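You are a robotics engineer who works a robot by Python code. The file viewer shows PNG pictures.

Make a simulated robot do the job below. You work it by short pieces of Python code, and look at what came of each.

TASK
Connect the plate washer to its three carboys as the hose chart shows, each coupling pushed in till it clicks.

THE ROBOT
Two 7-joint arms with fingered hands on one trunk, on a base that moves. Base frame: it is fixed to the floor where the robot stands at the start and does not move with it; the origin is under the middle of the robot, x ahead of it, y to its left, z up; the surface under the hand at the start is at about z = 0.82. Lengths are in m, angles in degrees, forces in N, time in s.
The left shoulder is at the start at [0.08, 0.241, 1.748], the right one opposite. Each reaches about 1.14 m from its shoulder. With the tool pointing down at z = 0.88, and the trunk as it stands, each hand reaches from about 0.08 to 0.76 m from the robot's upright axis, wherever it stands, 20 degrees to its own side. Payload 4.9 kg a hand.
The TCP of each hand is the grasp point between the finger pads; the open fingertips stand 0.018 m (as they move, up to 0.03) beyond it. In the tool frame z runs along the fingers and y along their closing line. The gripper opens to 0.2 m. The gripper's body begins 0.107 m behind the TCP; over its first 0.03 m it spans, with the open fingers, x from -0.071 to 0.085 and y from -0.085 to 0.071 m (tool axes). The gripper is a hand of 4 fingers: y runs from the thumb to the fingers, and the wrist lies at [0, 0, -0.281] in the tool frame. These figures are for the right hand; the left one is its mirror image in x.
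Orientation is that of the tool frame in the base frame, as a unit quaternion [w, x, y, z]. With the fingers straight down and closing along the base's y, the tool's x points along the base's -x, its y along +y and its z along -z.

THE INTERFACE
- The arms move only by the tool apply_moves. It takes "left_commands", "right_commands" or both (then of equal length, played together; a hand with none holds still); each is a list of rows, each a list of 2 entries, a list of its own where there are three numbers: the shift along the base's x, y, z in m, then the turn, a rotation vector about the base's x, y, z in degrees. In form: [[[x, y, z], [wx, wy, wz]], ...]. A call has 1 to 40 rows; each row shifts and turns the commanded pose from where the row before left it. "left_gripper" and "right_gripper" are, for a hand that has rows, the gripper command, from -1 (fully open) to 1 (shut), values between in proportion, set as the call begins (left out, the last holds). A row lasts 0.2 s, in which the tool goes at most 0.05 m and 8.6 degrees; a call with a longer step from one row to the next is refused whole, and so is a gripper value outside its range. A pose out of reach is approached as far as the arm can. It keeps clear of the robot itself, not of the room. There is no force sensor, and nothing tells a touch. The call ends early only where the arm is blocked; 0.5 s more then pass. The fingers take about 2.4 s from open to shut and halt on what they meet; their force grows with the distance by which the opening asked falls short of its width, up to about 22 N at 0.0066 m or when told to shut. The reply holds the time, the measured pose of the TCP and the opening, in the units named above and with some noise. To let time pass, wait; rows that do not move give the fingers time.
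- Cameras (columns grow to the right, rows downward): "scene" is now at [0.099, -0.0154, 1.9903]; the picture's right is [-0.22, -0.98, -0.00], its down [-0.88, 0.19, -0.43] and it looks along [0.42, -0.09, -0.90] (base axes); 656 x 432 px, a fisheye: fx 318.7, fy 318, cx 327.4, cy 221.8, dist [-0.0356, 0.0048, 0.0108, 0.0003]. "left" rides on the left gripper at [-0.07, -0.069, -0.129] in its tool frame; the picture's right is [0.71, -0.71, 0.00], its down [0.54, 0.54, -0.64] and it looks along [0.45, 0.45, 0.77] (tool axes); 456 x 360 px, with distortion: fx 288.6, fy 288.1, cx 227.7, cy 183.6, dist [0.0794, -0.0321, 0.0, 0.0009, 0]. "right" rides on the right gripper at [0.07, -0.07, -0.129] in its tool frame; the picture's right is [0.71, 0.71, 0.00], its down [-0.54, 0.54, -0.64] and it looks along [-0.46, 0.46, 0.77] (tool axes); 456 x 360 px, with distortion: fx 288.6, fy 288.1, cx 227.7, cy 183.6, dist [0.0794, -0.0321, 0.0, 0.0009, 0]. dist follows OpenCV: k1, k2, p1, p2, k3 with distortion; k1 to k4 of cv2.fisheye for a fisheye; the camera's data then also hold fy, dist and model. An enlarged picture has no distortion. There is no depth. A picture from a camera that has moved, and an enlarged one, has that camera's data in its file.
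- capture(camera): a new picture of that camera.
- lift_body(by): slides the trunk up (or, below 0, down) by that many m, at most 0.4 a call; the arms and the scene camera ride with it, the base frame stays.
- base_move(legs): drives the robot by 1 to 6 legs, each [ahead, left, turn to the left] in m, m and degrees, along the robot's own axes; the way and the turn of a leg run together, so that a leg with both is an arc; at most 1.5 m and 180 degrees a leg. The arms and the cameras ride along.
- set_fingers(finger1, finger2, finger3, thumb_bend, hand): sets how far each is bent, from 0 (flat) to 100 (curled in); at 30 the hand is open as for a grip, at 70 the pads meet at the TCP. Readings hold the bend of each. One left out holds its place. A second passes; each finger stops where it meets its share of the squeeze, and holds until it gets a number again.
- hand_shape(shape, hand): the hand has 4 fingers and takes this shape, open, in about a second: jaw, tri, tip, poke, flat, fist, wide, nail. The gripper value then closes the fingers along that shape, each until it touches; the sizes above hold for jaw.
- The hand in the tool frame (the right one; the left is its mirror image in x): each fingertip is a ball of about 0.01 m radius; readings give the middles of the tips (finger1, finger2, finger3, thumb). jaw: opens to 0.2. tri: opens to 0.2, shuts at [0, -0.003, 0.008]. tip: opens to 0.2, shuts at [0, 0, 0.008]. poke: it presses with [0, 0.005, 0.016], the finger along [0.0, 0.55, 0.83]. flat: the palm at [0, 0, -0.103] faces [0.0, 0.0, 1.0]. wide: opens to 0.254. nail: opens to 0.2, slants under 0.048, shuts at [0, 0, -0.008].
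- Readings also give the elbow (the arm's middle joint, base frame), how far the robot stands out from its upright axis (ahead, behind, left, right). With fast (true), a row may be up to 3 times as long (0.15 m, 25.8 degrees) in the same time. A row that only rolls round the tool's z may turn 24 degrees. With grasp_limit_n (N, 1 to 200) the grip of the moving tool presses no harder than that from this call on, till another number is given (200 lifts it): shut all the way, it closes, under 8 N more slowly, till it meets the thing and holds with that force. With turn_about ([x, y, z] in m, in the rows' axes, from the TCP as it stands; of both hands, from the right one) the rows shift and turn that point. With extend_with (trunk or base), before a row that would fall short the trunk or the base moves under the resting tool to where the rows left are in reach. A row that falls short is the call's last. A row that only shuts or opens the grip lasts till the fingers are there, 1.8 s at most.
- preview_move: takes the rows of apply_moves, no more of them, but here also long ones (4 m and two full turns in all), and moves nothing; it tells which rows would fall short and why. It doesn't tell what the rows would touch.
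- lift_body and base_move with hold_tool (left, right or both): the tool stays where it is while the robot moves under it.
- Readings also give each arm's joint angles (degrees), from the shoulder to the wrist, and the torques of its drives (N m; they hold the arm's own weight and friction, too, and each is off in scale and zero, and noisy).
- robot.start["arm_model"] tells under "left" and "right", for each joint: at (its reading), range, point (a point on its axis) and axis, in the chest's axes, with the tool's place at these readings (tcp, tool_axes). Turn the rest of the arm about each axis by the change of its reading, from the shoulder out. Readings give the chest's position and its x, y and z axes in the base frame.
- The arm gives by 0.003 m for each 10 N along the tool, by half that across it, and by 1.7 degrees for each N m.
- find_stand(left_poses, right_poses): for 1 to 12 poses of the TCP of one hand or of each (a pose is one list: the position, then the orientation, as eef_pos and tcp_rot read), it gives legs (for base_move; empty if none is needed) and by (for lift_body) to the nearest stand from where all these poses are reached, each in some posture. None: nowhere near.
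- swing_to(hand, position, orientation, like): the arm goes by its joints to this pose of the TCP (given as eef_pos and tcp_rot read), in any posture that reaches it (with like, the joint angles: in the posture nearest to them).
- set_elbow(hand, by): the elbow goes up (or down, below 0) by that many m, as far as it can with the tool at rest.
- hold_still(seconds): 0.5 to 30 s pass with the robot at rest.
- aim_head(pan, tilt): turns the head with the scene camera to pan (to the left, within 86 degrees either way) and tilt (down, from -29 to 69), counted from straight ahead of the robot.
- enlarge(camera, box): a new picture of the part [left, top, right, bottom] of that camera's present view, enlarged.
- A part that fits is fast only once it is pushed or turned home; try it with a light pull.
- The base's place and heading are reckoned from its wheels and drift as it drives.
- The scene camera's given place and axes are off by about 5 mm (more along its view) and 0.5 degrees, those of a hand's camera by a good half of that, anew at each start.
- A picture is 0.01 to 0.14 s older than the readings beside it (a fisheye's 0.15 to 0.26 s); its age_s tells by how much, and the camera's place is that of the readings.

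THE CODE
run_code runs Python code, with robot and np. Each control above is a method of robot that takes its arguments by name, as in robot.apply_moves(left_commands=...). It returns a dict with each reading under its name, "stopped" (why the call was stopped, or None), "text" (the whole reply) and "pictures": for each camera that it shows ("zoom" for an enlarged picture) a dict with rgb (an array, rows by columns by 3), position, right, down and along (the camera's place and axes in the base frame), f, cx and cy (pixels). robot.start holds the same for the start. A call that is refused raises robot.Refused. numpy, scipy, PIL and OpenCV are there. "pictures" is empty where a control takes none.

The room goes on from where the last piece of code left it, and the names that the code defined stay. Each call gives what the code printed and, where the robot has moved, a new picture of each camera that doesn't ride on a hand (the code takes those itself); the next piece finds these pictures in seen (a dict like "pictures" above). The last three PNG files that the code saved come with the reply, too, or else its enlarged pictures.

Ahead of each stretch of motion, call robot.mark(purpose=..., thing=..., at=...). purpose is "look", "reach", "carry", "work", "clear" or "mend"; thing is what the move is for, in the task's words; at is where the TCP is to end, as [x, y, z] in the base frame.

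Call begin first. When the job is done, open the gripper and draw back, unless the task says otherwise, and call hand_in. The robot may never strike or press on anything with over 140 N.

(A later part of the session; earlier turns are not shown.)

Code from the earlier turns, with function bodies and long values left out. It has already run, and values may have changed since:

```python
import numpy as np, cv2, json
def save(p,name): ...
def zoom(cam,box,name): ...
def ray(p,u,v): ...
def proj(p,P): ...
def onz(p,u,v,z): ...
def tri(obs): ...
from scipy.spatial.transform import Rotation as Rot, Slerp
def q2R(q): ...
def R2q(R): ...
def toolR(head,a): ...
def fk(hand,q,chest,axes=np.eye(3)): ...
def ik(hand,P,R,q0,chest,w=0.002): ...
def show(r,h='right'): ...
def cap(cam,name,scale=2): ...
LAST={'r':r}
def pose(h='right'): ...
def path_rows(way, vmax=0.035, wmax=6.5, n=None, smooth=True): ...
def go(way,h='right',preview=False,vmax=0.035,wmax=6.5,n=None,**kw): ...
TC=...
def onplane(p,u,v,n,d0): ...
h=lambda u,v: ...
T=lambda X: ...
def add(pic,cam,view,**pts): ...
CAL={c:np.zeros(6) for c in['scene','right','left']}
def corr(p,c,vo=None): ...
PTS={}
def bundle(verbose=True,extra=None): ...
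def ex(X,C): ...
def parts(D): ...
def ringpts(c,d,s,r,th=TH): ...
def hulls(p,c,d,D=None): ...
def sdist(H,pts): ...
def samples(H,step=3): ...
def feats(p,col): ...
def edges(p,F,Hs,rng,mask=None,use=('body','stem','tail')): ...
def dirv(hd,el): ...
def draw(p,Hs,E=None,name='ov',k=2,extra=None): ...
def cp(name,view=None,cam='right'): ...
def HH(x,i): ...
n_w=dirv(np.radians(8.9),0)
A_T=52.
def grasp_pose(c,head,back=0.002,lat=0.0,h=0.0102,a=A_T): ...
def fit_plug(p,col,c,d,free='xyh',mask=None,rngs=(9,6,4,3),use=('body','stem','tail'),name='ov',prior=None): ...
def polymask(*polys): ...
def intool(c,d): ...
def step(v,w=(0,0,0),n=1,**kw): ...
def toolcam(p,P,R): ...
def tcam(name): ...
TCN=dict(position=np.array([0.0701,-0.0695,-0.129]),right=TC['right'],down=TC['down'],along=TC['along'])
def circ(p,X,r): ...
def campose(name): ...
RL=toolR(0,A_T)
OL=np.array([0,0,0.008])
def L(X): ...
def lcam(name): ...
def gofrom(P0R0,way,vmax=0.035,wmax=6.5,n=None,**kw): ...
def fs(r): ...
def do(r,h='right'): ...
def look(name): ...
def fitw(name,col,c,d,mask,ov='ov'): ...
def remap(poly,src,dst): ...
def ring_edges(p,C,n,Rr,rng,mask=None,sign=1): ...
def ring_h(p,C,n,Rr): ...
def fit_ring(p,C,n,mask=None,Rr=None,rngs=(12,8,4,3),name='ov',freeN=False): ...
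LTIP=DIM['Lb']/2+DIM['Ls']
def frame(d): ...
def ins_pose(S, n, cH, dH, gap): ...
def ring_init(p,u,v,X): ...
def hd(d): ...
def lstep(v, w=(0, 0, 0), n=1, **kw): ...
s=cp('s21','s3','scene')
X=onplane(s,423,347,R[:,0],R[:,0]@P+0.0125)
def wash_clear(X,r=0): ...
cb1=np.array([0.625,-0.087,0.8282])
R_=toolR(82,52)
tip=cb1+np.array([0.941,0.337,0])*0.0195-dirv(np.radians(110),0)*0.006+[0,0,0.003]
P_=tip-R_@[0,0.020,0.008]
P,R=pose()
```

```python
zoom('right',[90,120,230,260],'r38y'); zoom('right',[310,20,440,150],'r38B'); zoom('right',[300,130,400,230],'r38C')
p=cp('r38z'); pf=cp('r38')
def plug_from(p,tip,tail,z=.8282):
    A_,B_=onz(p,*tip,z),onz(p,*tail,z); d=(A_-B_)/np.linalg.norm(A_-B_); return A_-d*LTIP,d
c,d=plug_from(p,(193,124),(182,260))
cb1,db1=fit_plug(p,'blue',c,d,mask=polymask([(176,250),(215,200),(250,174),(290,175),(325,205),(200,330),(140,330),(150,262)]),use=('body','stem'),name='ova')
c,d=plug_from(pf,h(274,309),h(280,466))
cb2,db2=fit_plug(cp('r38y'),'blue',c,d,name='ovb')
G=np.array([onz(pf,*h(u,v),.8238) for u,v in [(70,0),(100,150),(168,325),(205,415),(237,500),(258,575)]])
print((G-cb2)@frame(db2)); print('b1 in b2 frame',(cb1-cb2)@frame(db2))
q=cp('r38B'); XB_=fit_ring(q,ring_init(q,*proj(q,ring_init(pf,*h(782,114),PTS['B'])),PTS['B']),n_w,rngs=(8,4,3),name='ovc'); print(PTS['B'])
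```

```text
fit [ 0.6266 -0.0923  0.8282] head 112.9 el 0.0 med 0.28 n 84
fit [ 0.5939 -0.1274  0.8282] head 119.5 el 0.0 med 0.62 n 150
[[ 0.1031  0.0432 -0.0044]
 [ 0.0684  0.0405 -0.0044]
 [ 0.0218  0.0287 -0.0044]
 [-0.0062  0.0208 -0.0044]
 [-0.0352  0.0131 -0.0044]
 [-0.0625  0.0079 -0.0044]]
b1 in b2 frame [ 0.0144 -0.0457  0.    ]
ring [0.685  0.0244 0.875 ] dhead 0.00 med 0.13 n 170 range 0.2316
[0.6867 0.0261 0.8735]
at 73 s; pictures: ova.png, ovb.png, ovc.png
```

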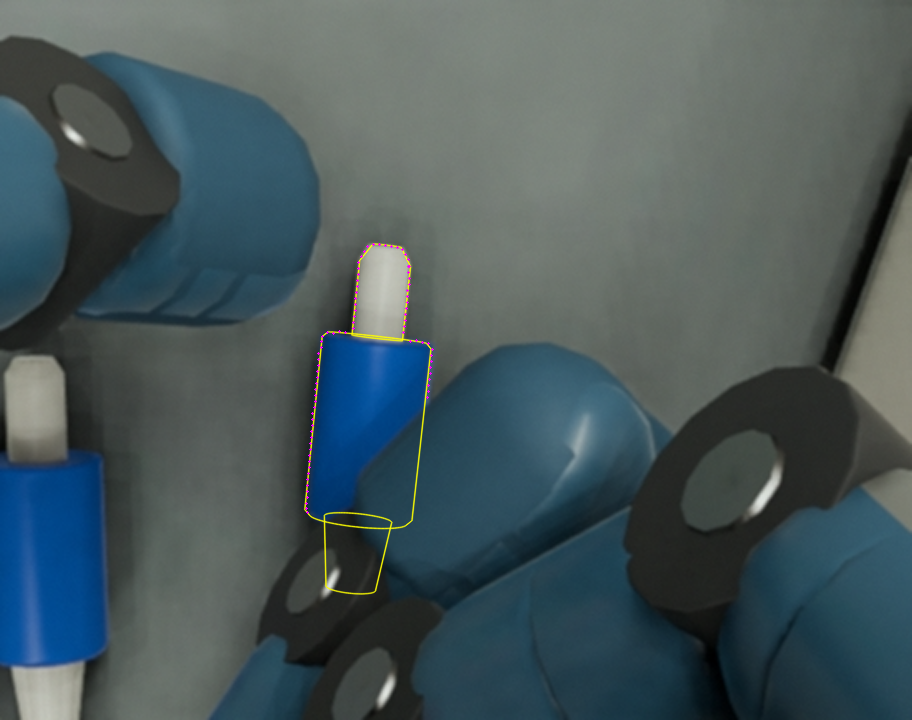

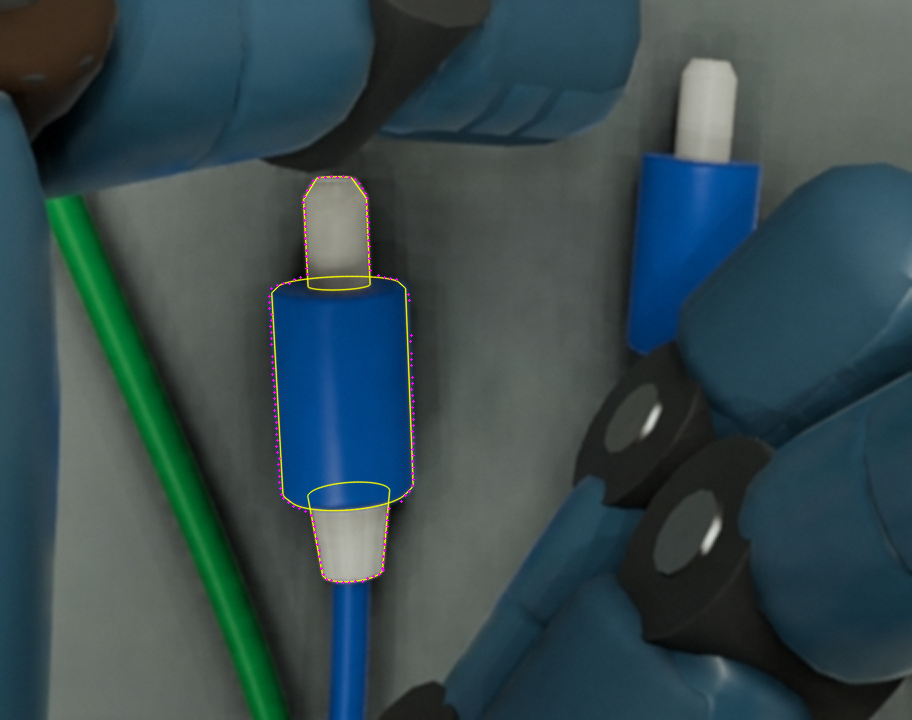

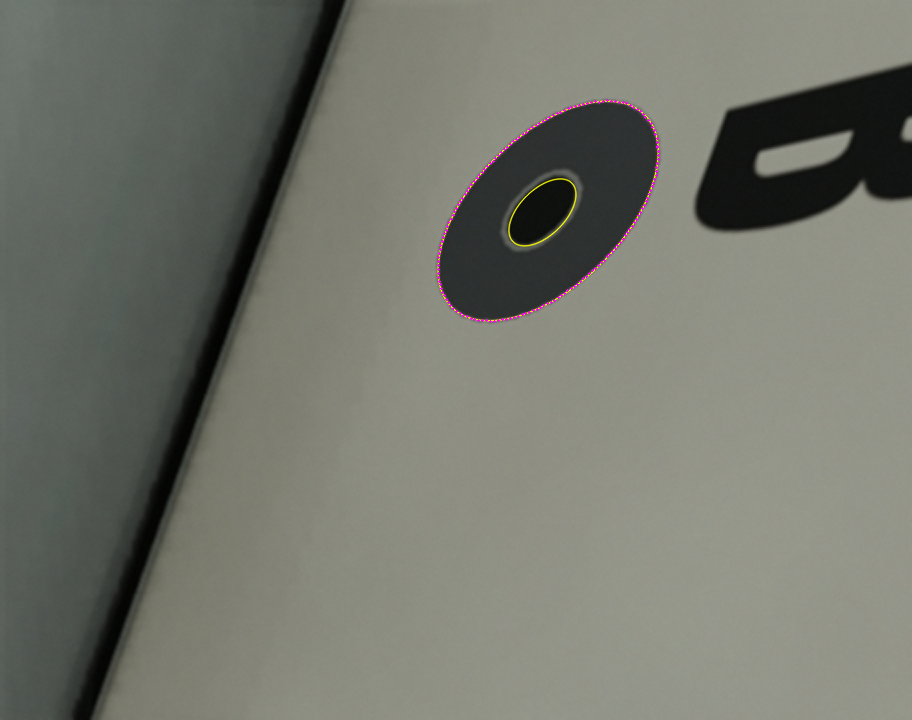

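```python
def roll(R,head,deg): return Rot.from_rotvec(dirv(np.radians(head),0)*np.radians(deg)).as_matrix()@R
TZ=0.8212
R_=roll(toolR(84,52),84,10)
F=frame(db1); tip=cb1+F@[-0.0245,-0.016,0]; tip[2]=TZ+0.0105
f2=np.array(LAST['r']['right_fingertips'][1]); P_=tip-R_@f2
print('thumb',P_+R_@np.array(LAST['r']['right_fingertips'][3]),[round(wash_clear(P_+R_@np.array(v),rr_),4) for v,rr_ in [([0,.066,-.05],.013),([0,.052,-.12],.02),([.037,.037,-.13],.022)]])
Pe=P_+dirv(np.radians(133),0)*0.055
robot.mark(purpose='mend',thing='other coupling of the blue hose',at=Pe.tolist())
P,R=campose('r38')
r=gofrom((P,R),[(P_+[0,0,0.018],R_),(P_,R_)],vmax=0.01,wmax=4)
zoom('right',[130,70,300,240],'r39z'); print(campose('r39z')[0]-P_)
```

```text
thumb [ 0.5973 -0.1062  0.8444] [np.float64(0.0076), np.float64(0.0431), np.float64(0.0228)]
t 75.1 [100.0, 66.0, 82.0, 57.0] f2 [ 0.0003 -0.0186 -0.0001] th [-0.0032  0.0357  0.0036] f3 [-0.0045  0.0002  0.0273] TCP [0.6336, -0.1112, 0.842] tau [0.22, 23.78, 3.77, 9.93, 1.14, -0.21, 0.18] 
[ 0.0003  0.0004 -0.0006]
at 75 s; pictures: scene, r39z.png
```

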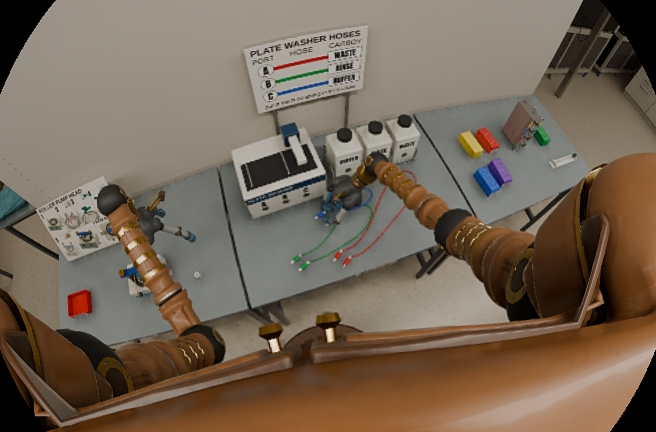

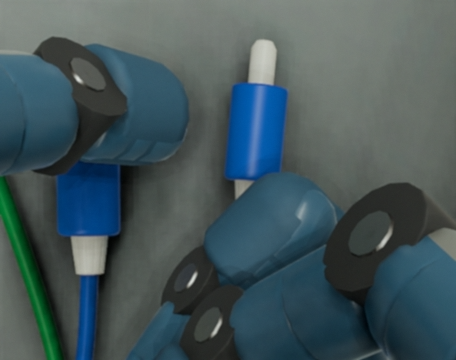

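```python
r=gofrom((P_,R_),[(Pe,R_)],vmax=0.008)
cap('right','r40'); zoom('right',[130,70,300,240],'r40z'); zoom('scene',[295,180,360,245],'s40')
```

```text
t 77.2 [100.0, 66.0, 82.0, 57.0] f2 [ 0.0002 -0.0197  0.0009] th [-0.0032  0.0357  0.0036] f3 [-0.0045  0.0002  0.0273] TCP [0.5962, -0.0705, 0.8423] tau [0.32, 20.12, 4.55, 11.2, 1.16, -0.03, 0.13]
at 77 s; pictures: scene, r40.png, r40z.png, s40.png
```

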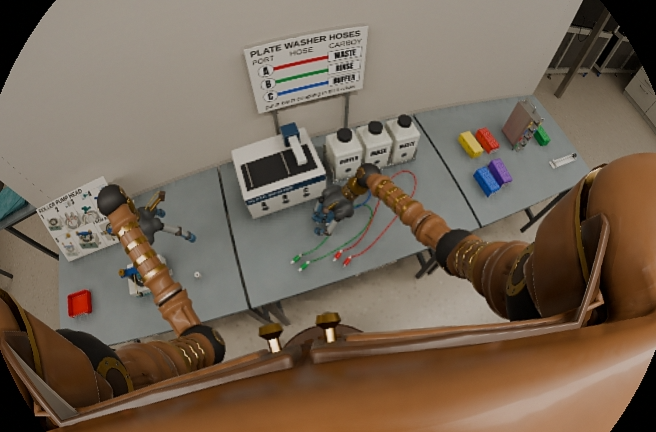

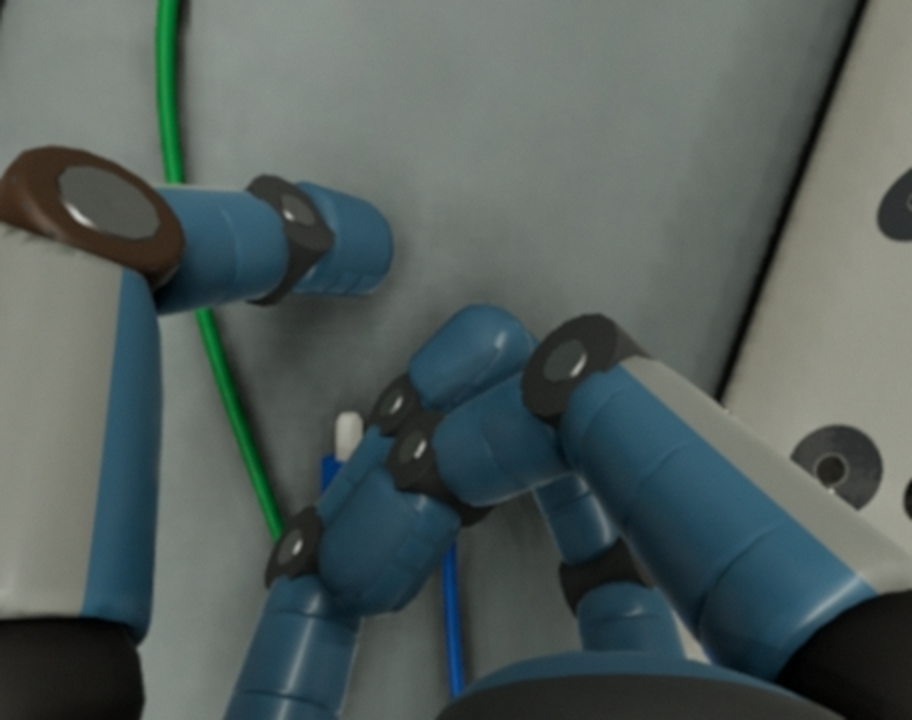

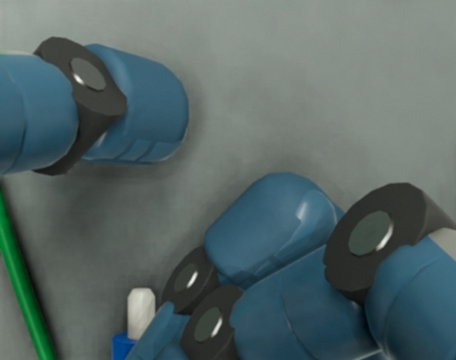

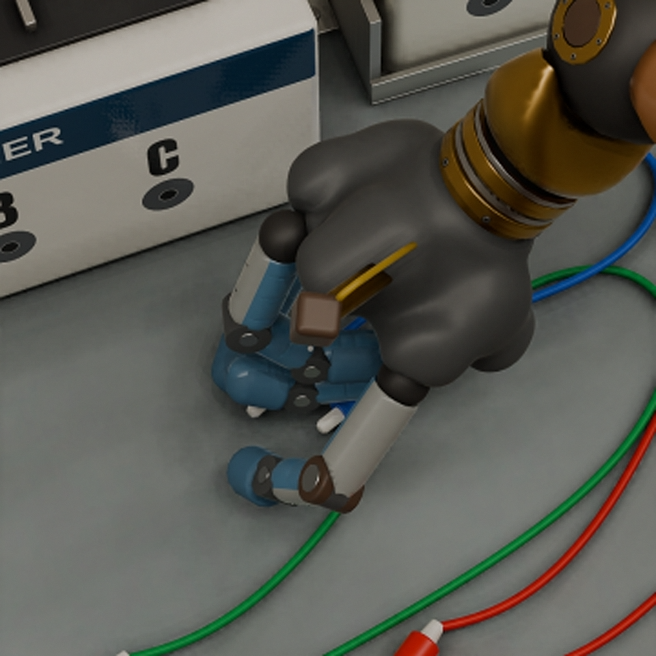

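```python
s=cp('s40','s3','scene'); s0=cp('s38','s3','scene')
print('b1 tip now',onz(s,248,414,.8285),'before',onz(s0,232,379,.8285),'hand-cam before',cb1+db1*LTIP)
print('b2 tip now',onz(s,321,429,.8285),onz(cp('r40z'),142,290,.8282),'before',cb2+db2*LTIP)
pf=cp('r40'); print('b1 hose',[onz(pf,*h(u,v),.824).round(4).tolist() for u,v in [(449,545),(452,620),(457,690)]])
zoom('scene',[310,205,345,240],'s40b')
```

```text
b1 tip now [ 0.597  -0.0705  0.8285] before [ 0.6169 -0.0665  0.8285] hand-cam before [ 0.6165 -0.0684  0.8282]
b2 tip now [ 0.5818 -0.1032  0.8285] [ 0.5822 -0.1042  0.8282] before [ 0.5811 -0.1047  0.8282]
b1 hose [[0.631, -0.127, 0.824], [0.6439, -0.1477, 0.824], [0.6567, -0.167, 0.824]]
at 77 s; pictures: s40b.png
```

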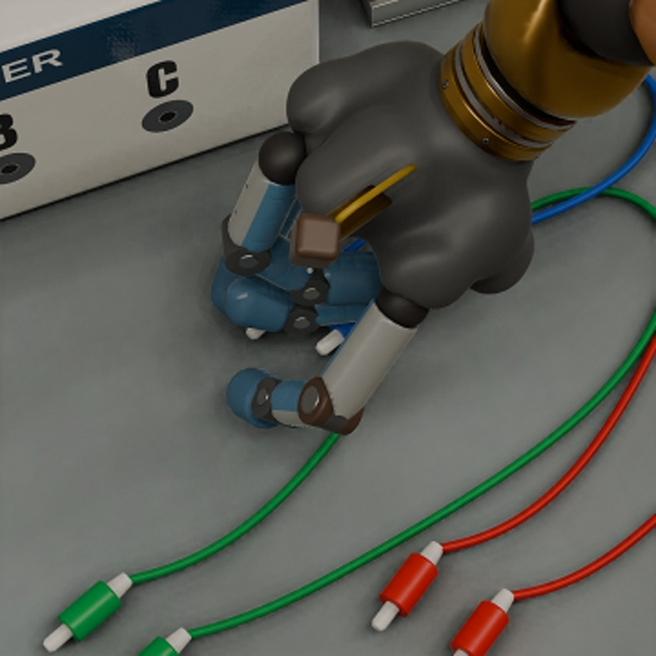

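```python
cb1=np.array([0.610,-0.094,0.8282]); db1=dirv(np.radians(121),0)
Ph,Rh=grasp_pose(cb1+db1*0.024,112,back=0,h=0.034)
robot.mark(purpose='mend',thing='coupling of the blue hose',at=grasp_pose(cb1,112,back=0)[0].tolist())
P,R=campose('r40')
r=gofrom((P,R),[(P+[0.001,0,0.016],roll(toolR(92,52),92,6)),(Ph,Rh)],vmax=0.012,wmax=6)
cap('right','r41'); zoom('right',[130,70,300,240],'r41z'); zoom('scene',[295,180,360,245],'s41')
```

```text
t 79.1 [100.0, 66.0, 82.0, 57.0] f2 [ 0.0002 -0.0197  0.0009] th [-0.0032  0.0357  0.0036] f3 [-0.0045  0.0002  0.0273] TCP [0.6002, -0.0772, 0.8632] tau [-0.66, 23.1, 4.46, 9.85, 1.17, -0.47, 0.19]
at 79 s; pictures: scene, r41.png, r41z.png, s41.png
```

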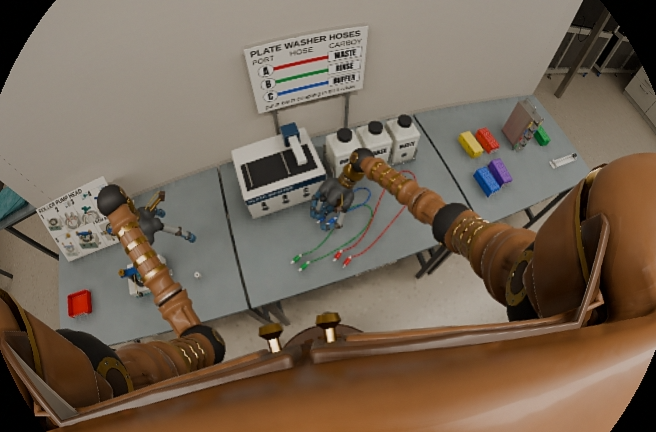

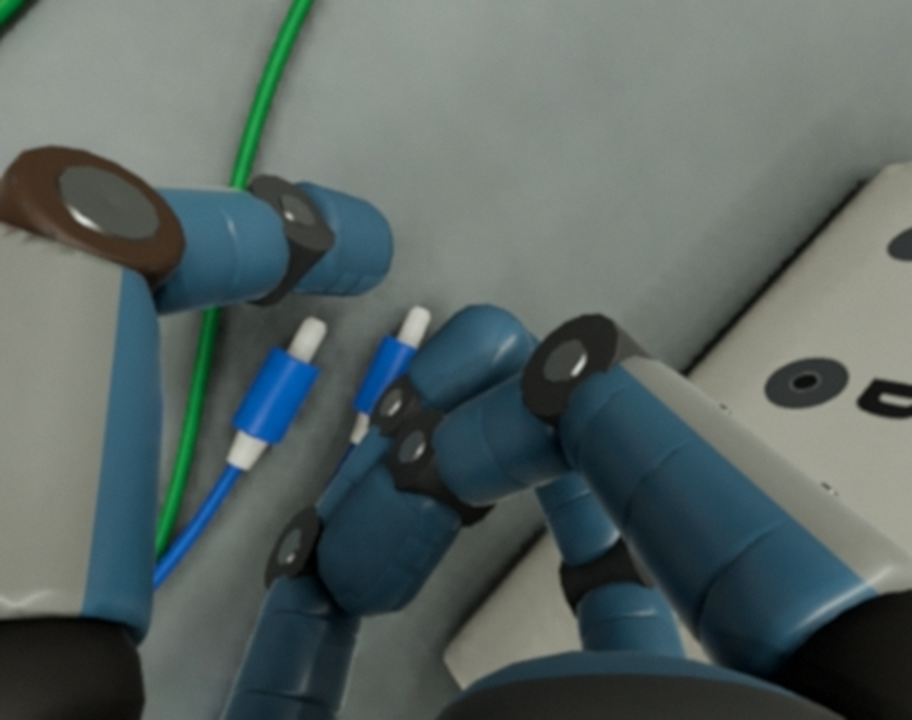

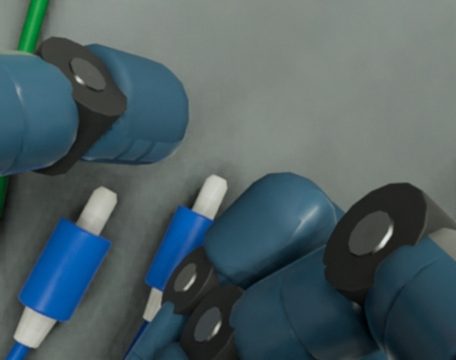

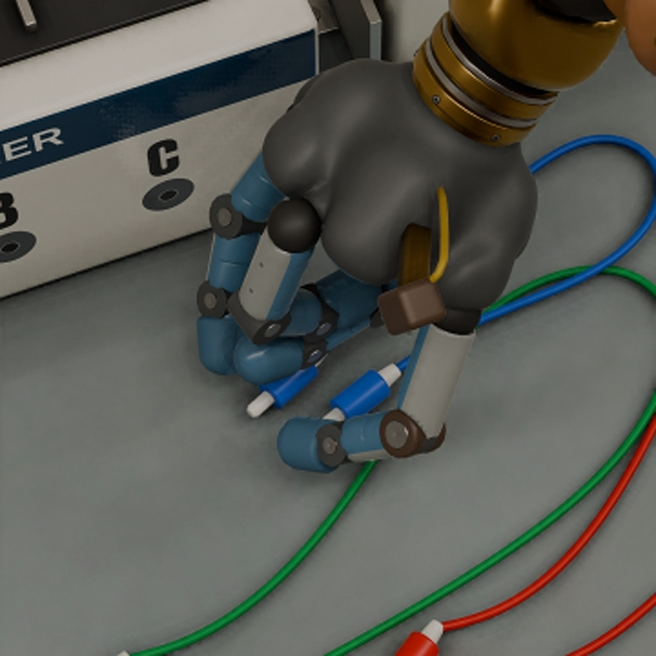

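```python
p=cp('r41z'); NEST=[(204,240),(235,195),(270,172),(305,180),(335,210),(230,360),(125,360),(160,300),(178,262)]
c,d=plug_from(p,(218,177),(152,318)); cb1,db1=fit_plug(p,'blue',c,d,mask=polymask(NEST),name='ova')
c,d=plug_from(p,(108,189),(27,345)); cb2,db2=fit_plug(p,'blue',c,d,name=None)
print('b2 in b1 frame',(cb2-cb1)@frame(db1))
```

```text
fit [ 0.612  -0.0952  0.8282] head 122.4 el 0.0 med 0.53 n 77
fit [ 0.5954 -0.1273  0.8282] head 118.9 el 0.0 med 0.50 n 140
b2 in b1 frame [-0.0182  0.0312  0.    ]
at 79 s; pictures: ova.png
```

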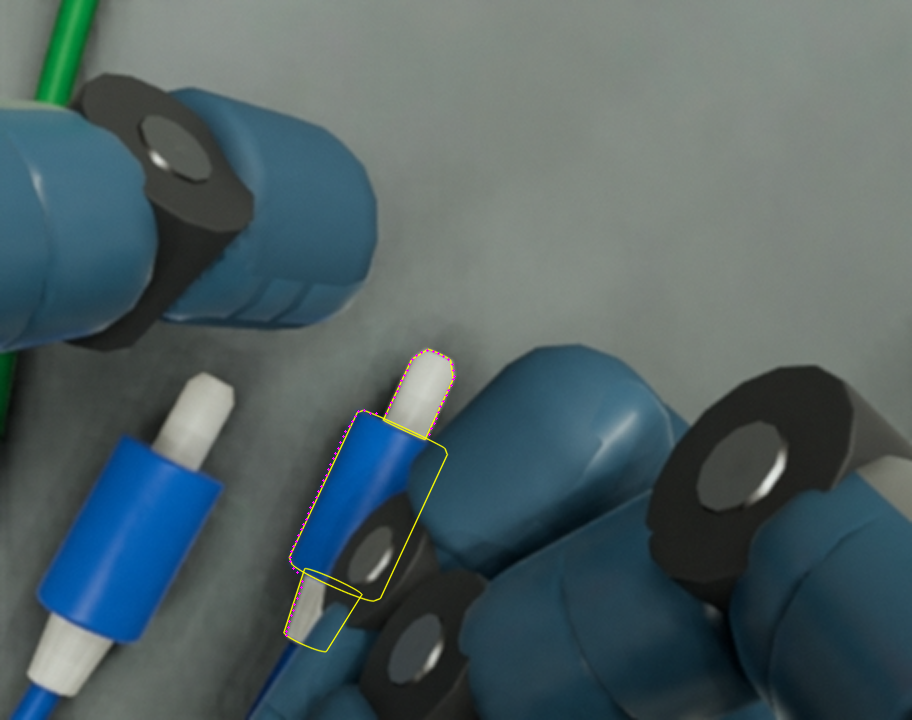

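```python
def gp(c,head,rl=0,station=0.,lat=0.,d=None,h=0.0090):
    R=roll(toolR(head,A_T),head,rl); F=frame(d if d is not None else dirv(np.radians(head),0))
    O=np.array([c[0],c[1],TZ+h])+F@[station,lat,0]; return O-R@OL,R
P1,R1=gp(cb1,113,-2.5,0.022,-0.001,db1,h=0.0083)
P,R=campose('r41z')
r=gofrom((P,R),[(P1+[0,0,.01],R1),(P1,R1)],vmax=0.008)
zoom('right',[130,70,300,240],'r42z')
r=do(robot.set_fingers(thumb_bend=65,hand='right'))
zoom('right',[130,70,300,240],'r43z'); print(campose('r43z')[0]-P1)
```

```text
t 80.8 [100.0, 66.0, 83.0, 57.0] f2 [-0.0001 -0.0193  0.0003] th [-0.0032  0.0357  0.0036] f3 [-0.0041  0.0002  0.0284] TCP [0.6037, -0.0793, 0.8376] tau [-0.22, 24.17, 4.15, 8.16, 0.86, -0.38, 0.17] 
t 81.9 [100.0, 65.0, 82.0, 62.0] f2 [-0.0005 -0.0211 -0.0013] th [ 0.0003  0.0286 -0.0002] f3 [-0.0054 -0.0004  0.0267] TCP [0.6026, -0.0788, 0.8384] tau [-0.8, 23.72, 3.96, 6.65, -0.02, 1.18, 0.02] 
[-0.0014  0.0002  0.0025]
at 82 s; pictures: scene, r42z.png, r43z.png
```

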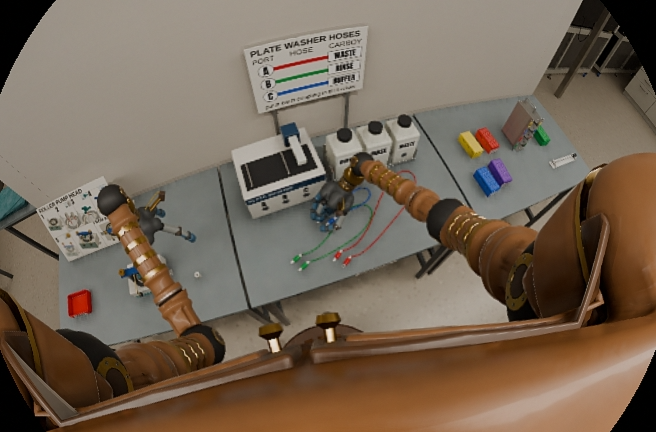

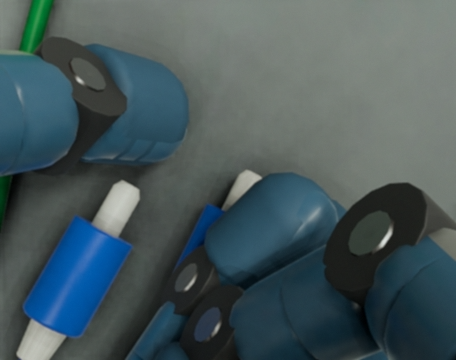

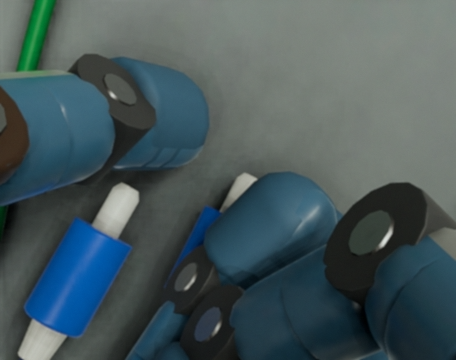

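```python
r=step([0,0,0.0015],n=2)
zoom('right',[130,70,300,240],'r44z')
```

```text
t 82.7 [100.0, 67.0, 83.0, 70.0] f2 [ 0.0009 -0.0195  0.0007] th [-0.0041  0.0158  0.0046] f3 [-0.0048 -0.0002  0.0279] TCP [0.6011, -0.0789, 0.8367] tau [-0.36, 25.33, 5.22, 8.84, 1.19, -0.29, 0.14]
at 83 s; pictures: scene, r44z.png
```

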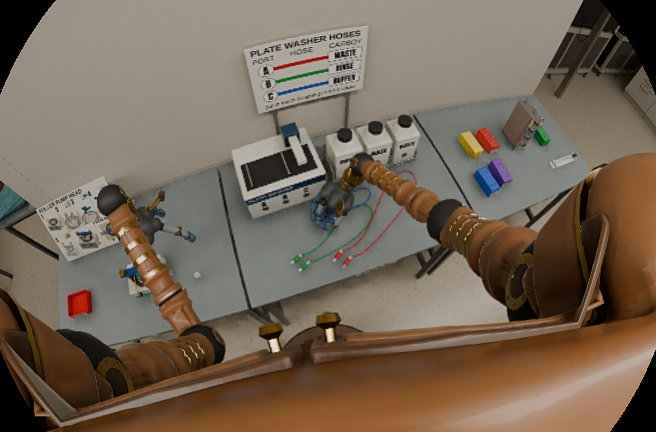

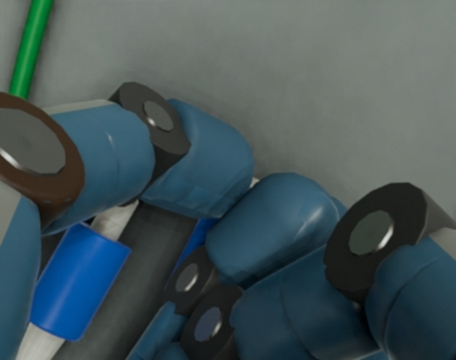

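```python
r=lstep([0,0,0.002],[2.5,0,0],n=2)
r=do(robot.set_fingers(thumb_bend=58,hand='right'))
r=do(robot.hold_still(seconds=1.0))
zoom('right',[130,70,300,240],'r45z'); print(campose('r45z')[0])
q=lcam('r45z')
```

```text
t 83.6 [100.0, 66.0, 82.0, 69.0] f2 [ 0.0002 -0.0203 -0.001 ] th [-0.0039  0.017   0.0062] f3 [-0.0039  0.0001  0.0269] TCP [0.603, -0.0797, 0.8404] tau [0.04, 25.68, 4.16, 9.29, 1.08, -0.4, 0.15] 
t 84.9 [100.0, 66.0, 82.0, 59.0] f2 [ 0.0011 -0.0188  0.0006] th [-0.0037  0.0316  0.0049] f3 [-0.0039  0.0001  0.0269] TCP [0.6028, -0.0797, 0.8403] tau [0.0, 25.78, 4.41, 8.52, 1.16, -0.42, 0.15] 
t 85.9 [100.0, 66.0, 82.0, 36.0] f2 [ 0.0011 -0.0188  0.0006] th [-0.0044  0.0339  0.0055] f3 [-0.0039  0.0001  0.0269] TCP [0.6028, -0.0797, 0.8403] tau [0.08, 25.62, 4.37, 8.93, 1.09, -0.39, 0.21] 
[ 0.6021 -0.0799  0.8384]
at 86 s; pictures: scene, r45z.png
```

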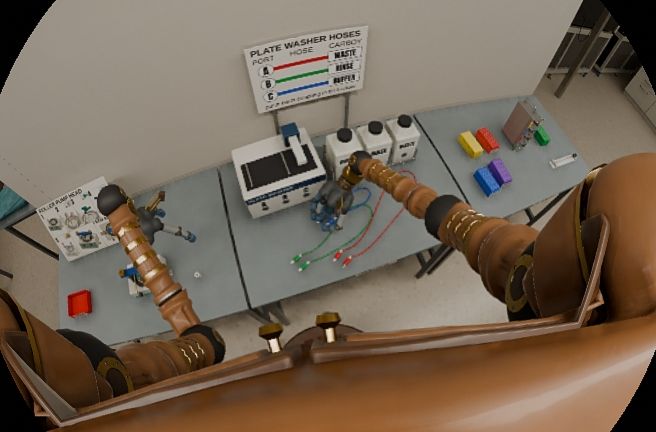

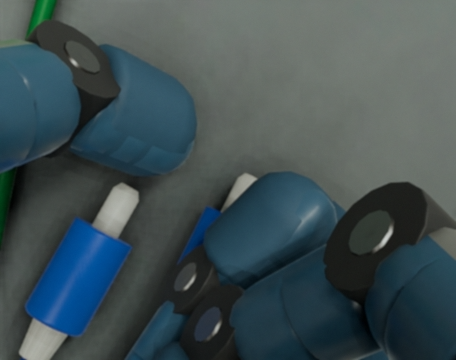

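```python
cap('right','r45')
T_=corr(dict(TC,position=TCN['position']),CAL['right'])
dat={'55 nominal':((80,190),(281,202),(-.0461,.0082)),'64':((193,246),(349,247),(-.0226,.005)),'68 curled':((255,286),(388,277),(-.0082,.001)),'70 shut':((279,303),(393,282),(-.0099,.0074)),'57':((108,201),(294,208),(-.0357,.0032)),'72':((296,313),(402,286),(-.0079,.0062))}
for k,(a,b,t) in dat.items():
    A_=onplane(T_,*h(*a),[1,0,0],0.0135)[1:]; B_=onplane(T_,*h(*b),[1,0,0],0.0125)[1:]; t=np.array(t); root=np.array([-0.056,-0.118])
    an=lambda v:np.degrees(np.arctan2(v[0],v[1])); a1,a2,a3=an(A_-root),an(B_-A_),an(t-B_)
    print(k,A_,B_,'len',[round(float(np.linalg.norm(v)),4) for v in(A_-root,B_-A_,t-B_)],'abs %.1f %.1f %.1f rel %.1f %.1f %.1f'%(a1,a2,a3,a1,a2-a1,a3-a2))
```

```text
55 nominal [-0.0805 -0.0572] [-0.059  -0.0243] len [0.0655, 0.0394, 0.035] abs -22.0 33.2 21.6 rel -22.0 55.2 -11.6
64 [-0.0667 -0.0534] [-0.0433 -0.0212] len [0.0655, 0.0397, 0.0334] abs -9.4 36.0 38.4 rel -9.4 45.3 2.4
68 curled [-0.0567 -0.0528] [-0.0328 -0.0207] len [0.0652, 0.04, 0.0328] abs -0.6 36.7 48.6 rel -0.6 37.3 11.9
70 shut [-0.0524 -0.0529] [-0.0313 -0.021 ] len [0.0652, 0.0381, 0.0356] abs 3.2 33.5 37.0 rel 3.2 30.3 3.5
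57 [-0.0776 -0.0558] [-0.0564 -0.0229] len [0.0658, 0.0392, 0.0333] abs -19.2 32.8 38.4 rel -19.2 52.0 5.6
72 [-0.0493 -0.0525] [-0.0288 -0.0198] len [0.0659, 0.0385, 0.0334] abs 5.8 32.1 38.8 rel 5.8 26.3 6.7
at 86 s; pictures: r45.png
```

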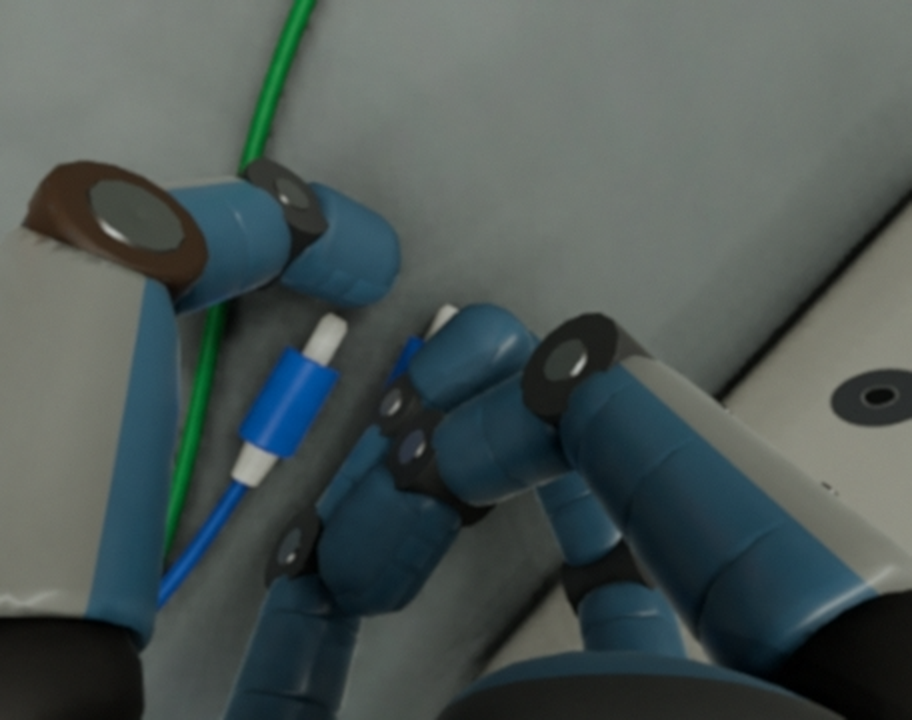

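```python
r=step([0,0,0],grasp_limit_n=200)
r=do(robot.set_fingers(thumb_bend=60,hand='right'))
r=do(robot.hold_still(seconds=1.0))
cap('right','r46')
```

```text
t 86.6 [100.0, 66.0, 82.0, 37.0] f2 [ 0.0011 -0.0188  0.0006] th [-0.007   0.0344  0.0083] f3 [-0.0039  0.0001  0.0269] TCP [0.6028, -0.0797, 0.8403] tau [0.14, 25.74, 4.95, 9.04, 1.19, -0.47, 0.24] 
t 87.9 [100.0, 66.0, 82.0, 61.0] f2 [ 0.0011 -0.0188  0.0006] th [-0.0089  0.0222  0.0118] f3 [-0.0039  0.0001  0.0269] TCP [0.6028, -0.0797, 0.8403] tau [0.05, 25.51, 4.42, 8.93, 1.11, -0.45, 0.18] 
t 88.9 [100.0, 66.0, 82.0, 61.0] f2 [ 0.0011 -0.0188  0.0006] th [-0.0066  0.0248  0.0075] f3 [-0.0039  0.0001  0.0269] TCP [0.6028, -0.0797, 0.8403] tau [0.09, 26.08, 4.88, 9.03, 1.18, -0.41, 0.17]
at 89 s; pictures: scene, r46.png
```

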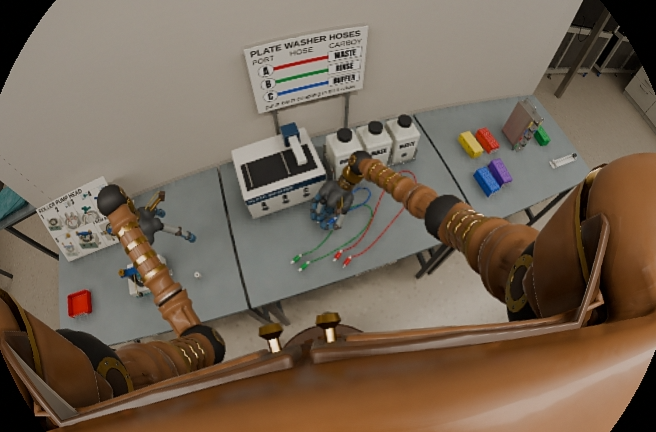

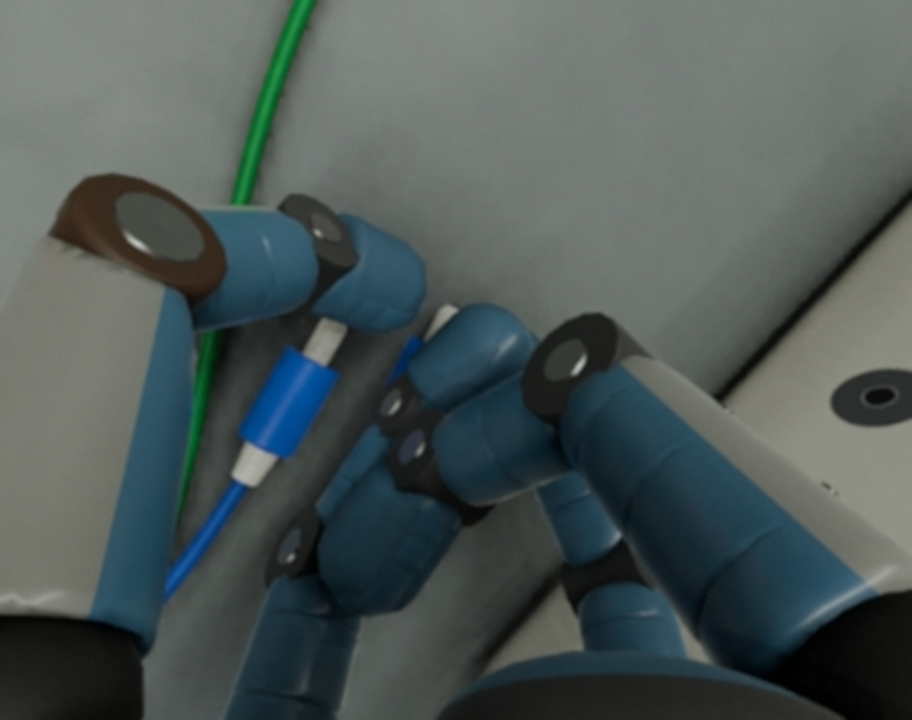

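```python
r=step([0,0,0.012],n=2)
r=do(robot.set_fingers(finger3=79,thumb_bend=60,hand='right'))
r=do(robot.hold_still(seconds=1.0)); r=do(robot.hold_still(seconds=1.0)); print(r['right_fingertips'])
cap('right','r47')
```

```text
t 89.8 [100.0, 66.0, 82.0, 61.0] f2 [-0.0002 -0.019  -0.0002] th [-0.0087  0.0243  0.0119] f3 [-0.0039  0.0001  0.0269] TCP [0.6011, -0.0782, 0.8521] tau [-0.42, 25.68, 5.41, 9.14, 1.28, -0.43, 0.11] 
t 91.1 [100.0, 66.0, 79.0, 61.0] f2 [-0.0002 -0.019  -0.0002] th [-0.0083  0.0225  0.0104] f3 [-0.0039  0.0007  0.0184] TCP [0.6016, -0.0787, 0.8522] tau [-0.5, 25.44, 5.21, 9.1, 1.2, -0.4, 0.14] 
t 92.1 [100.0, 66.0, 79.0, 62.0] f2 [-0.0002 -0.019  -0.0002] th [-0.0058  0.0258  0.0076] f3 [-0.0039  0.0007  0.0184] TCP [0.6016, -0.0787, 0.8521] tau [0.13, 25.32, 4.69, 9.25, 1.17, -0.41, 0.17] 
t 93.1 [100.0, 66.0, 79.0, 61.0] f2 [-0.0002 -0.019  -0.0002] th [-0.0089  0.0226  0.0117] f3 [-0.0039  0.0007  0.0184] TCP [0.6016, -0.0787, 0.8521] tau [0.14, 25.3, 4.66, 9.26, 1.16, -0.35, 0.18] 
[[-0.0256, -0.0004, -0.0562], [-0.0003, 0.019, 0.008], [0.0082, -0.0007, -0.0089], [0.0002, -0.0226, -0.0067]]
at 93 s; pictures: scene, r47.png
```

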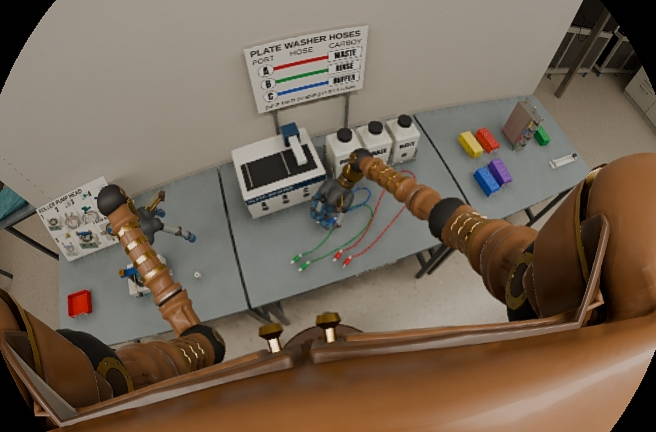

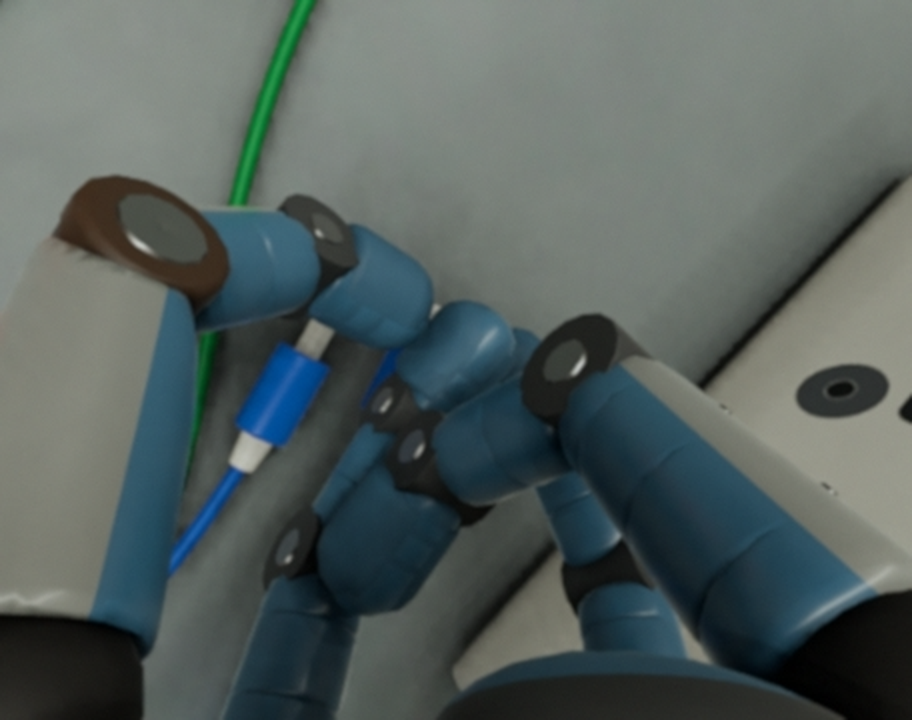

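```python
RZ=Rot.from_rotvec([0,0,np.pi/2]).as_matrix()
def toolU(head,a,rl=0): return roll(toolR(head,a),head,rl)@RZ
print(toolU(0,52))
ch=np.array(LAST['r']['chest position'])
def best(hand,P,R,chest,q0s):
    out=[]
    for q0 in q0s:
        q,e=ik(hand,np.array(P),R,np.array(q0,float),chest,w=0.001)
        if e<0.05: out.append(q.round(0))
    return out
socks=dict(WAS=([.785,-.48,.88],7.3),RIN=([.768,-.355,.88],7.3),BUF=([.753,-.234,.88],7.3),C=([.681,-.056,.88],8.9),B=([.668,.022,.88],8.9),A=([.656,.102,.88],8.9))
for n,(p,hh) in socks.items():
    for rl in (-25,0,25):
        print(n,rl,*best('right',p,toolU(hh,52,rl),ch,[[70,10,-78,80,13,-47,150],[0,5,0,80,0,-47,150],[-50,10,60,80,0,-47,150],[0,5,0,80,0,-47,-150]]))
for n,(p,hh) in dict(b=([.612,-.095,.837],120),g=([.476,.026,.837],123),r=([.43,-.145,.837],133)).items():
    print(n,*best('right',p,toolU(hh,52),ch,[[40,30,-70,55,70,-75,70],[0,15,0,55,40,-90,70]]))
```

```text
[[ 0.     -0.788   0.6157]
 [-1.     -0.      0.    ]
 [ 0.     -0.6157 -0.788 ]]
WAS -25 [ 49.  20. -49.  59.  -4. -31. 170.] [ 13.  15.   7.  59.  -4. -30. 146.] [-16.  21.  55.  59.  -4. -30. 123.] [  60.   28.  -77.   59.   -3.  -32. -170.]
WAS 0 [ 57.  30. -61.  53.  45. -35. 152.] [ 20.  22.  11.  53.  26. -47. 128.] [ -3.  29.  58.  53.  11. -51. 112.] [  58.   54. -116.   53.   63.  -13. -170.]
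WAS 25 [ 38.  42. -28.  17.  77. -50. 118.] [ 29.  41.  25.  17.  34. -56. 113.] [ 24.  44.  60.  17.   6. -57. 108.]
RIN -25 [  3.   9.   3.  68. -19. -35. 170.] [  1.   9.   5.  68. -20. -35. 170.] [-41.  15.  63.  68. -19. -31. 150.] [  52.   16.  -64.   68.  -17.  -39. -170.]
RIN 0 [ 59.  20. -65.  67.  26. -39. 170.] [  9.  12.   8.  67.  19. -45. 146.] [-27.  19.  61.  67.  12. -49. 130.] [  64.   33.  -91.   67.   29.  -33. -170.]
RIN 25 [ 53.  26. -54.  52.  67. -45. 147.] [ 14.  21.  16.  52.  41. -59. 134.] [ -9.  29.  64.  52.  20. -66. 120.]
BUF -25 [-63.  17.  74.  70. -36. -33. 170.] [-63.  17.  74.  70. -36. -33. 170.] [  -3.    8.   -7.   70.  -31.  -42. -169.]
BUF 0 [ 18.   8. -19.  73.   9. -43. 170.] [ -0.   7.   3.  73.   8. -43. 166.] [-47.  13.  62.  73.   6. -44. 152.] [  57.   17.  -75.   73.   11.  -40. -170.]
BUF 25 [ 55.  19. -64.  64.  54. -41. 163.] [  5.  12.   9.  64.  40. -52. 148.] [-32.  20.  66.  64.  27. -60. 135.] [  57.   46. -112.   64.   75.  -14. -170.]
C -25 [ 95. -42. -67.  72. -66. -19. 170.] [ 95. -42. -67.  72. -66. -19. 170.] [-85.  42. 113.  72. -66. -19. 170.] [ -17.    6.  -17.   72.  -40.  -55. -147.]
C 0 [ 86. -18. -83.  80. -11. -41. 168.] [ 89. -25. -78.  80. -11. -40. 157.] [-94.  19.  98.  80. -11. -41. 166.] [ -10.    2.  -10.   80.  -10.  -45. -164.]
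C 25 [ 95. -11. -88.  77.  27. -48. 157.] [-62.   2.  56.  77.  30. -43. 170.] [-63.   2.  56.  77.  30. -43. 170.] [  69.   12.  -93.   77.   32.  -35. -170.]
B -25 [ -23.   11.  -21.   66.  -41.  -61. -138.]
B 0 [ 86. -27. -82.  77. -21. -37. 170.] [-94.  27.  98.  77. -21. -37. 170.] [-94.  27.  98.  77. -21. -37. 170.] [ -16.    4.  -15.   77.  -17.  -47. -150.]
B 25 [ 88. -16. -86.  77.  20. -44. 162.] [-92.  11.  87.  77.  21. -42. 170.] [-92.  11.  87.  77.  21. -42. 170.] [  34.    3.  -56.   77.   22.  -37. -170.]
A -25 [ -31.   19.  -24.   56.  -39.  -65. -128.]
A 0 [ 89. -37. -78.  71. -33. -30. 170.] [-91.  37. 102.  71. -33. -30. 170.] [-91.  37. 102.  71. -33. -30. 170.] [ -23.   10.  -18.   71.  -22.  -49. -137.]
A 25 [ 88. -23. -86.  73.  12. -40. 164.] [-92.  19.  89.  73.  12. -39. 170.] [-92.  19.  89.  73.  12. -39. 170.] [ -15.    5.  -14.   73.   11.  -34. -157.]
b [ 18.  39. -63.  29.  80. -73.  57.] [  2.  32.  -5.  29.  36. -83.  50.]
g [ 36.  22. -78.  63.  63. -74.  77.] [ -8.  10.  -7.  63.  37. -88.  66.]
r [ 65.  26. -99.  70.  64. -85.  61.] [   4.    5.   -0.   70.   26. -103.   43.]
at 93 s; pictures: none, as the robot has not moved
```

```python
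r=step([0,0,0.004],grasp_limit_n=8)
r=do(robot.set_fingers(finger2=78,finger3=83,thumb_bend=78,hand='right'))
r=do(robot.hold_still(seconds=1.0))
cap('right','r48')
```

```text
t 93.6 [100.0, 66.0, 79.0, 60.0] f2 [-0.0002 -0.019  -0.0002] th [-0.0103  0.0227  0.0122] f3 [-0.0039  0.0007  0.0184] TCP [0.6015, -0.0804, 0.8556] tau [-0.58, 25.38, 5.32, 9.1, 1.25, -0.41, 0.15] 
t 94.9 [100.0, 73.0, 81.0, 68.0] f2 [-0.0041 -0.007   0.0047] th [-0.0072  0.0123  0.0094] f3 [-0.0034 -0.0003  0.024 ] TCP [0.6016, -0.0805, 0.8555] tau [0.12, 24.99, 4.95, 9.65, 1.21, -0.36, 0.13] 
t 95.9 [100.0, 72.0, 83.0, 68.0] f2 [-0.0031 -0.0082  0.0049] th [-0.0067  0.0075  0.0081] f3 [-0.0036 -0.0011  0.0277] TCP [0.6016, -0.0805, 0.8555] tau [-0.11, 25.38, 5.09, 9.34, 1.19, -0.38, 0.14]
at 96 s; pictures: scene, r48.png
```

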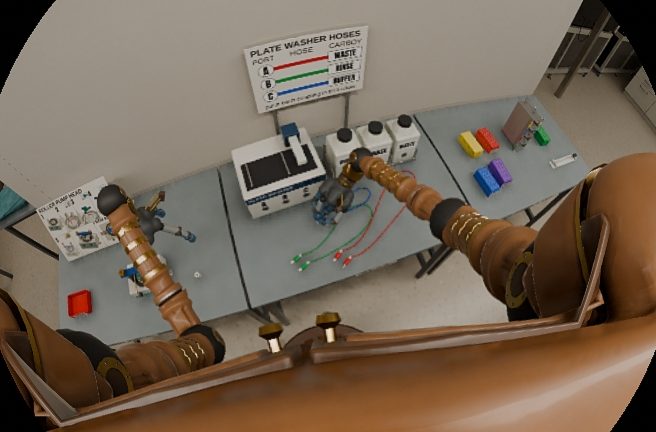

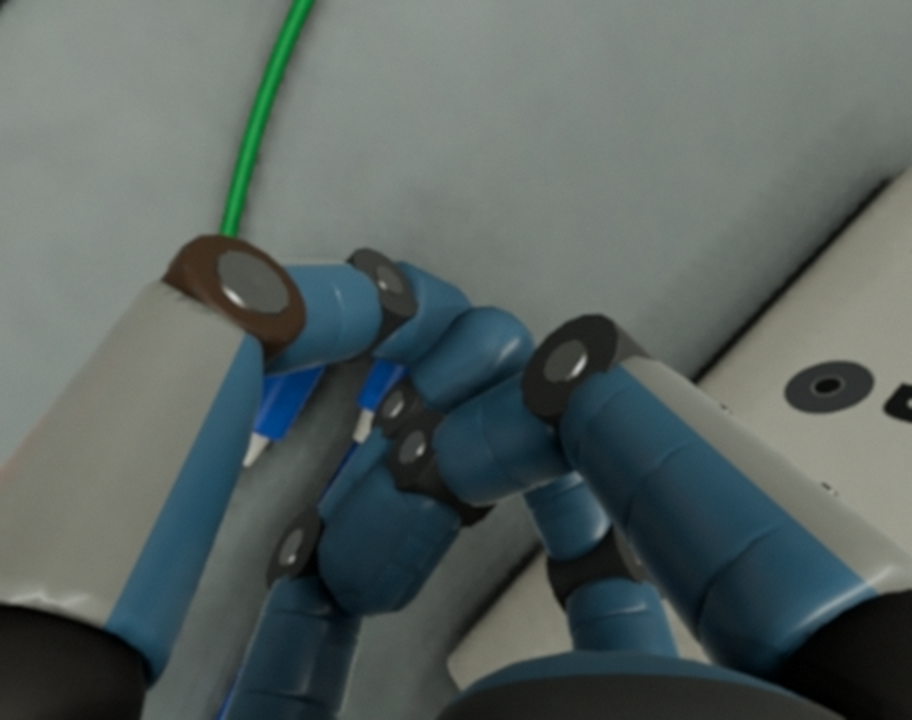

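```python
r=step([0,0,0.004],grasp_limit_n=200)
r=do(robot.set_fingers(finger2=65,thumb_bend=45,hand='right'))
r=do(robot.hold_still(seconds=1.0)); print(r['right_fingertips'])
cap('right','r49')
```

```text
t 96.6 [100.0, 71.0, 83.0, 71.0] f2 [-0.0019 -0.0108  0.0026] th [-0.0055  0.0028  0.0067] f3 [-0.0037 -0.0015  0.029 ] TCP [0.603, -0.0788, 0.8599] tau [-0.14, 25.03, 5.24, 9.09, 1.23, -0.35, 0.13] 
t 97.9 [100.0, 65.0, 83.0, 60.0] f2 [ 0.0004 -0.0215 -0.0004] th [-0.0011  0.0333  0.0019] f3 [-0.0041  0.0001  0.0266] TCP [0.6031, -0.0786, 0.86] tau [-0.16, 25.19, 4.96, 9.92, 1.29, -0.3, 0.17] 
t 98.9 [100.0, 65.0, 83.0, 44.0] f2 [ 0.0004 -0.0215 -0.0004] th [-0.0017  0.0645  0.0026] f3 [-0.0041  0.0001  0.0266] TCP [0.6031, -0.0786, 0.86] tau [-0.18, 25.46, 4.97, 9.51, 1.23, -0.43, 0.16] 
[[-0.0252, 0.0003, -0.0581], [0.0001, 0.0215, 0.0086], [0.0131, -0.0001, -0.0155], [0.0003, -0.0645, 0.0049]]
at 99 s; pictures: scene, r49.png
```

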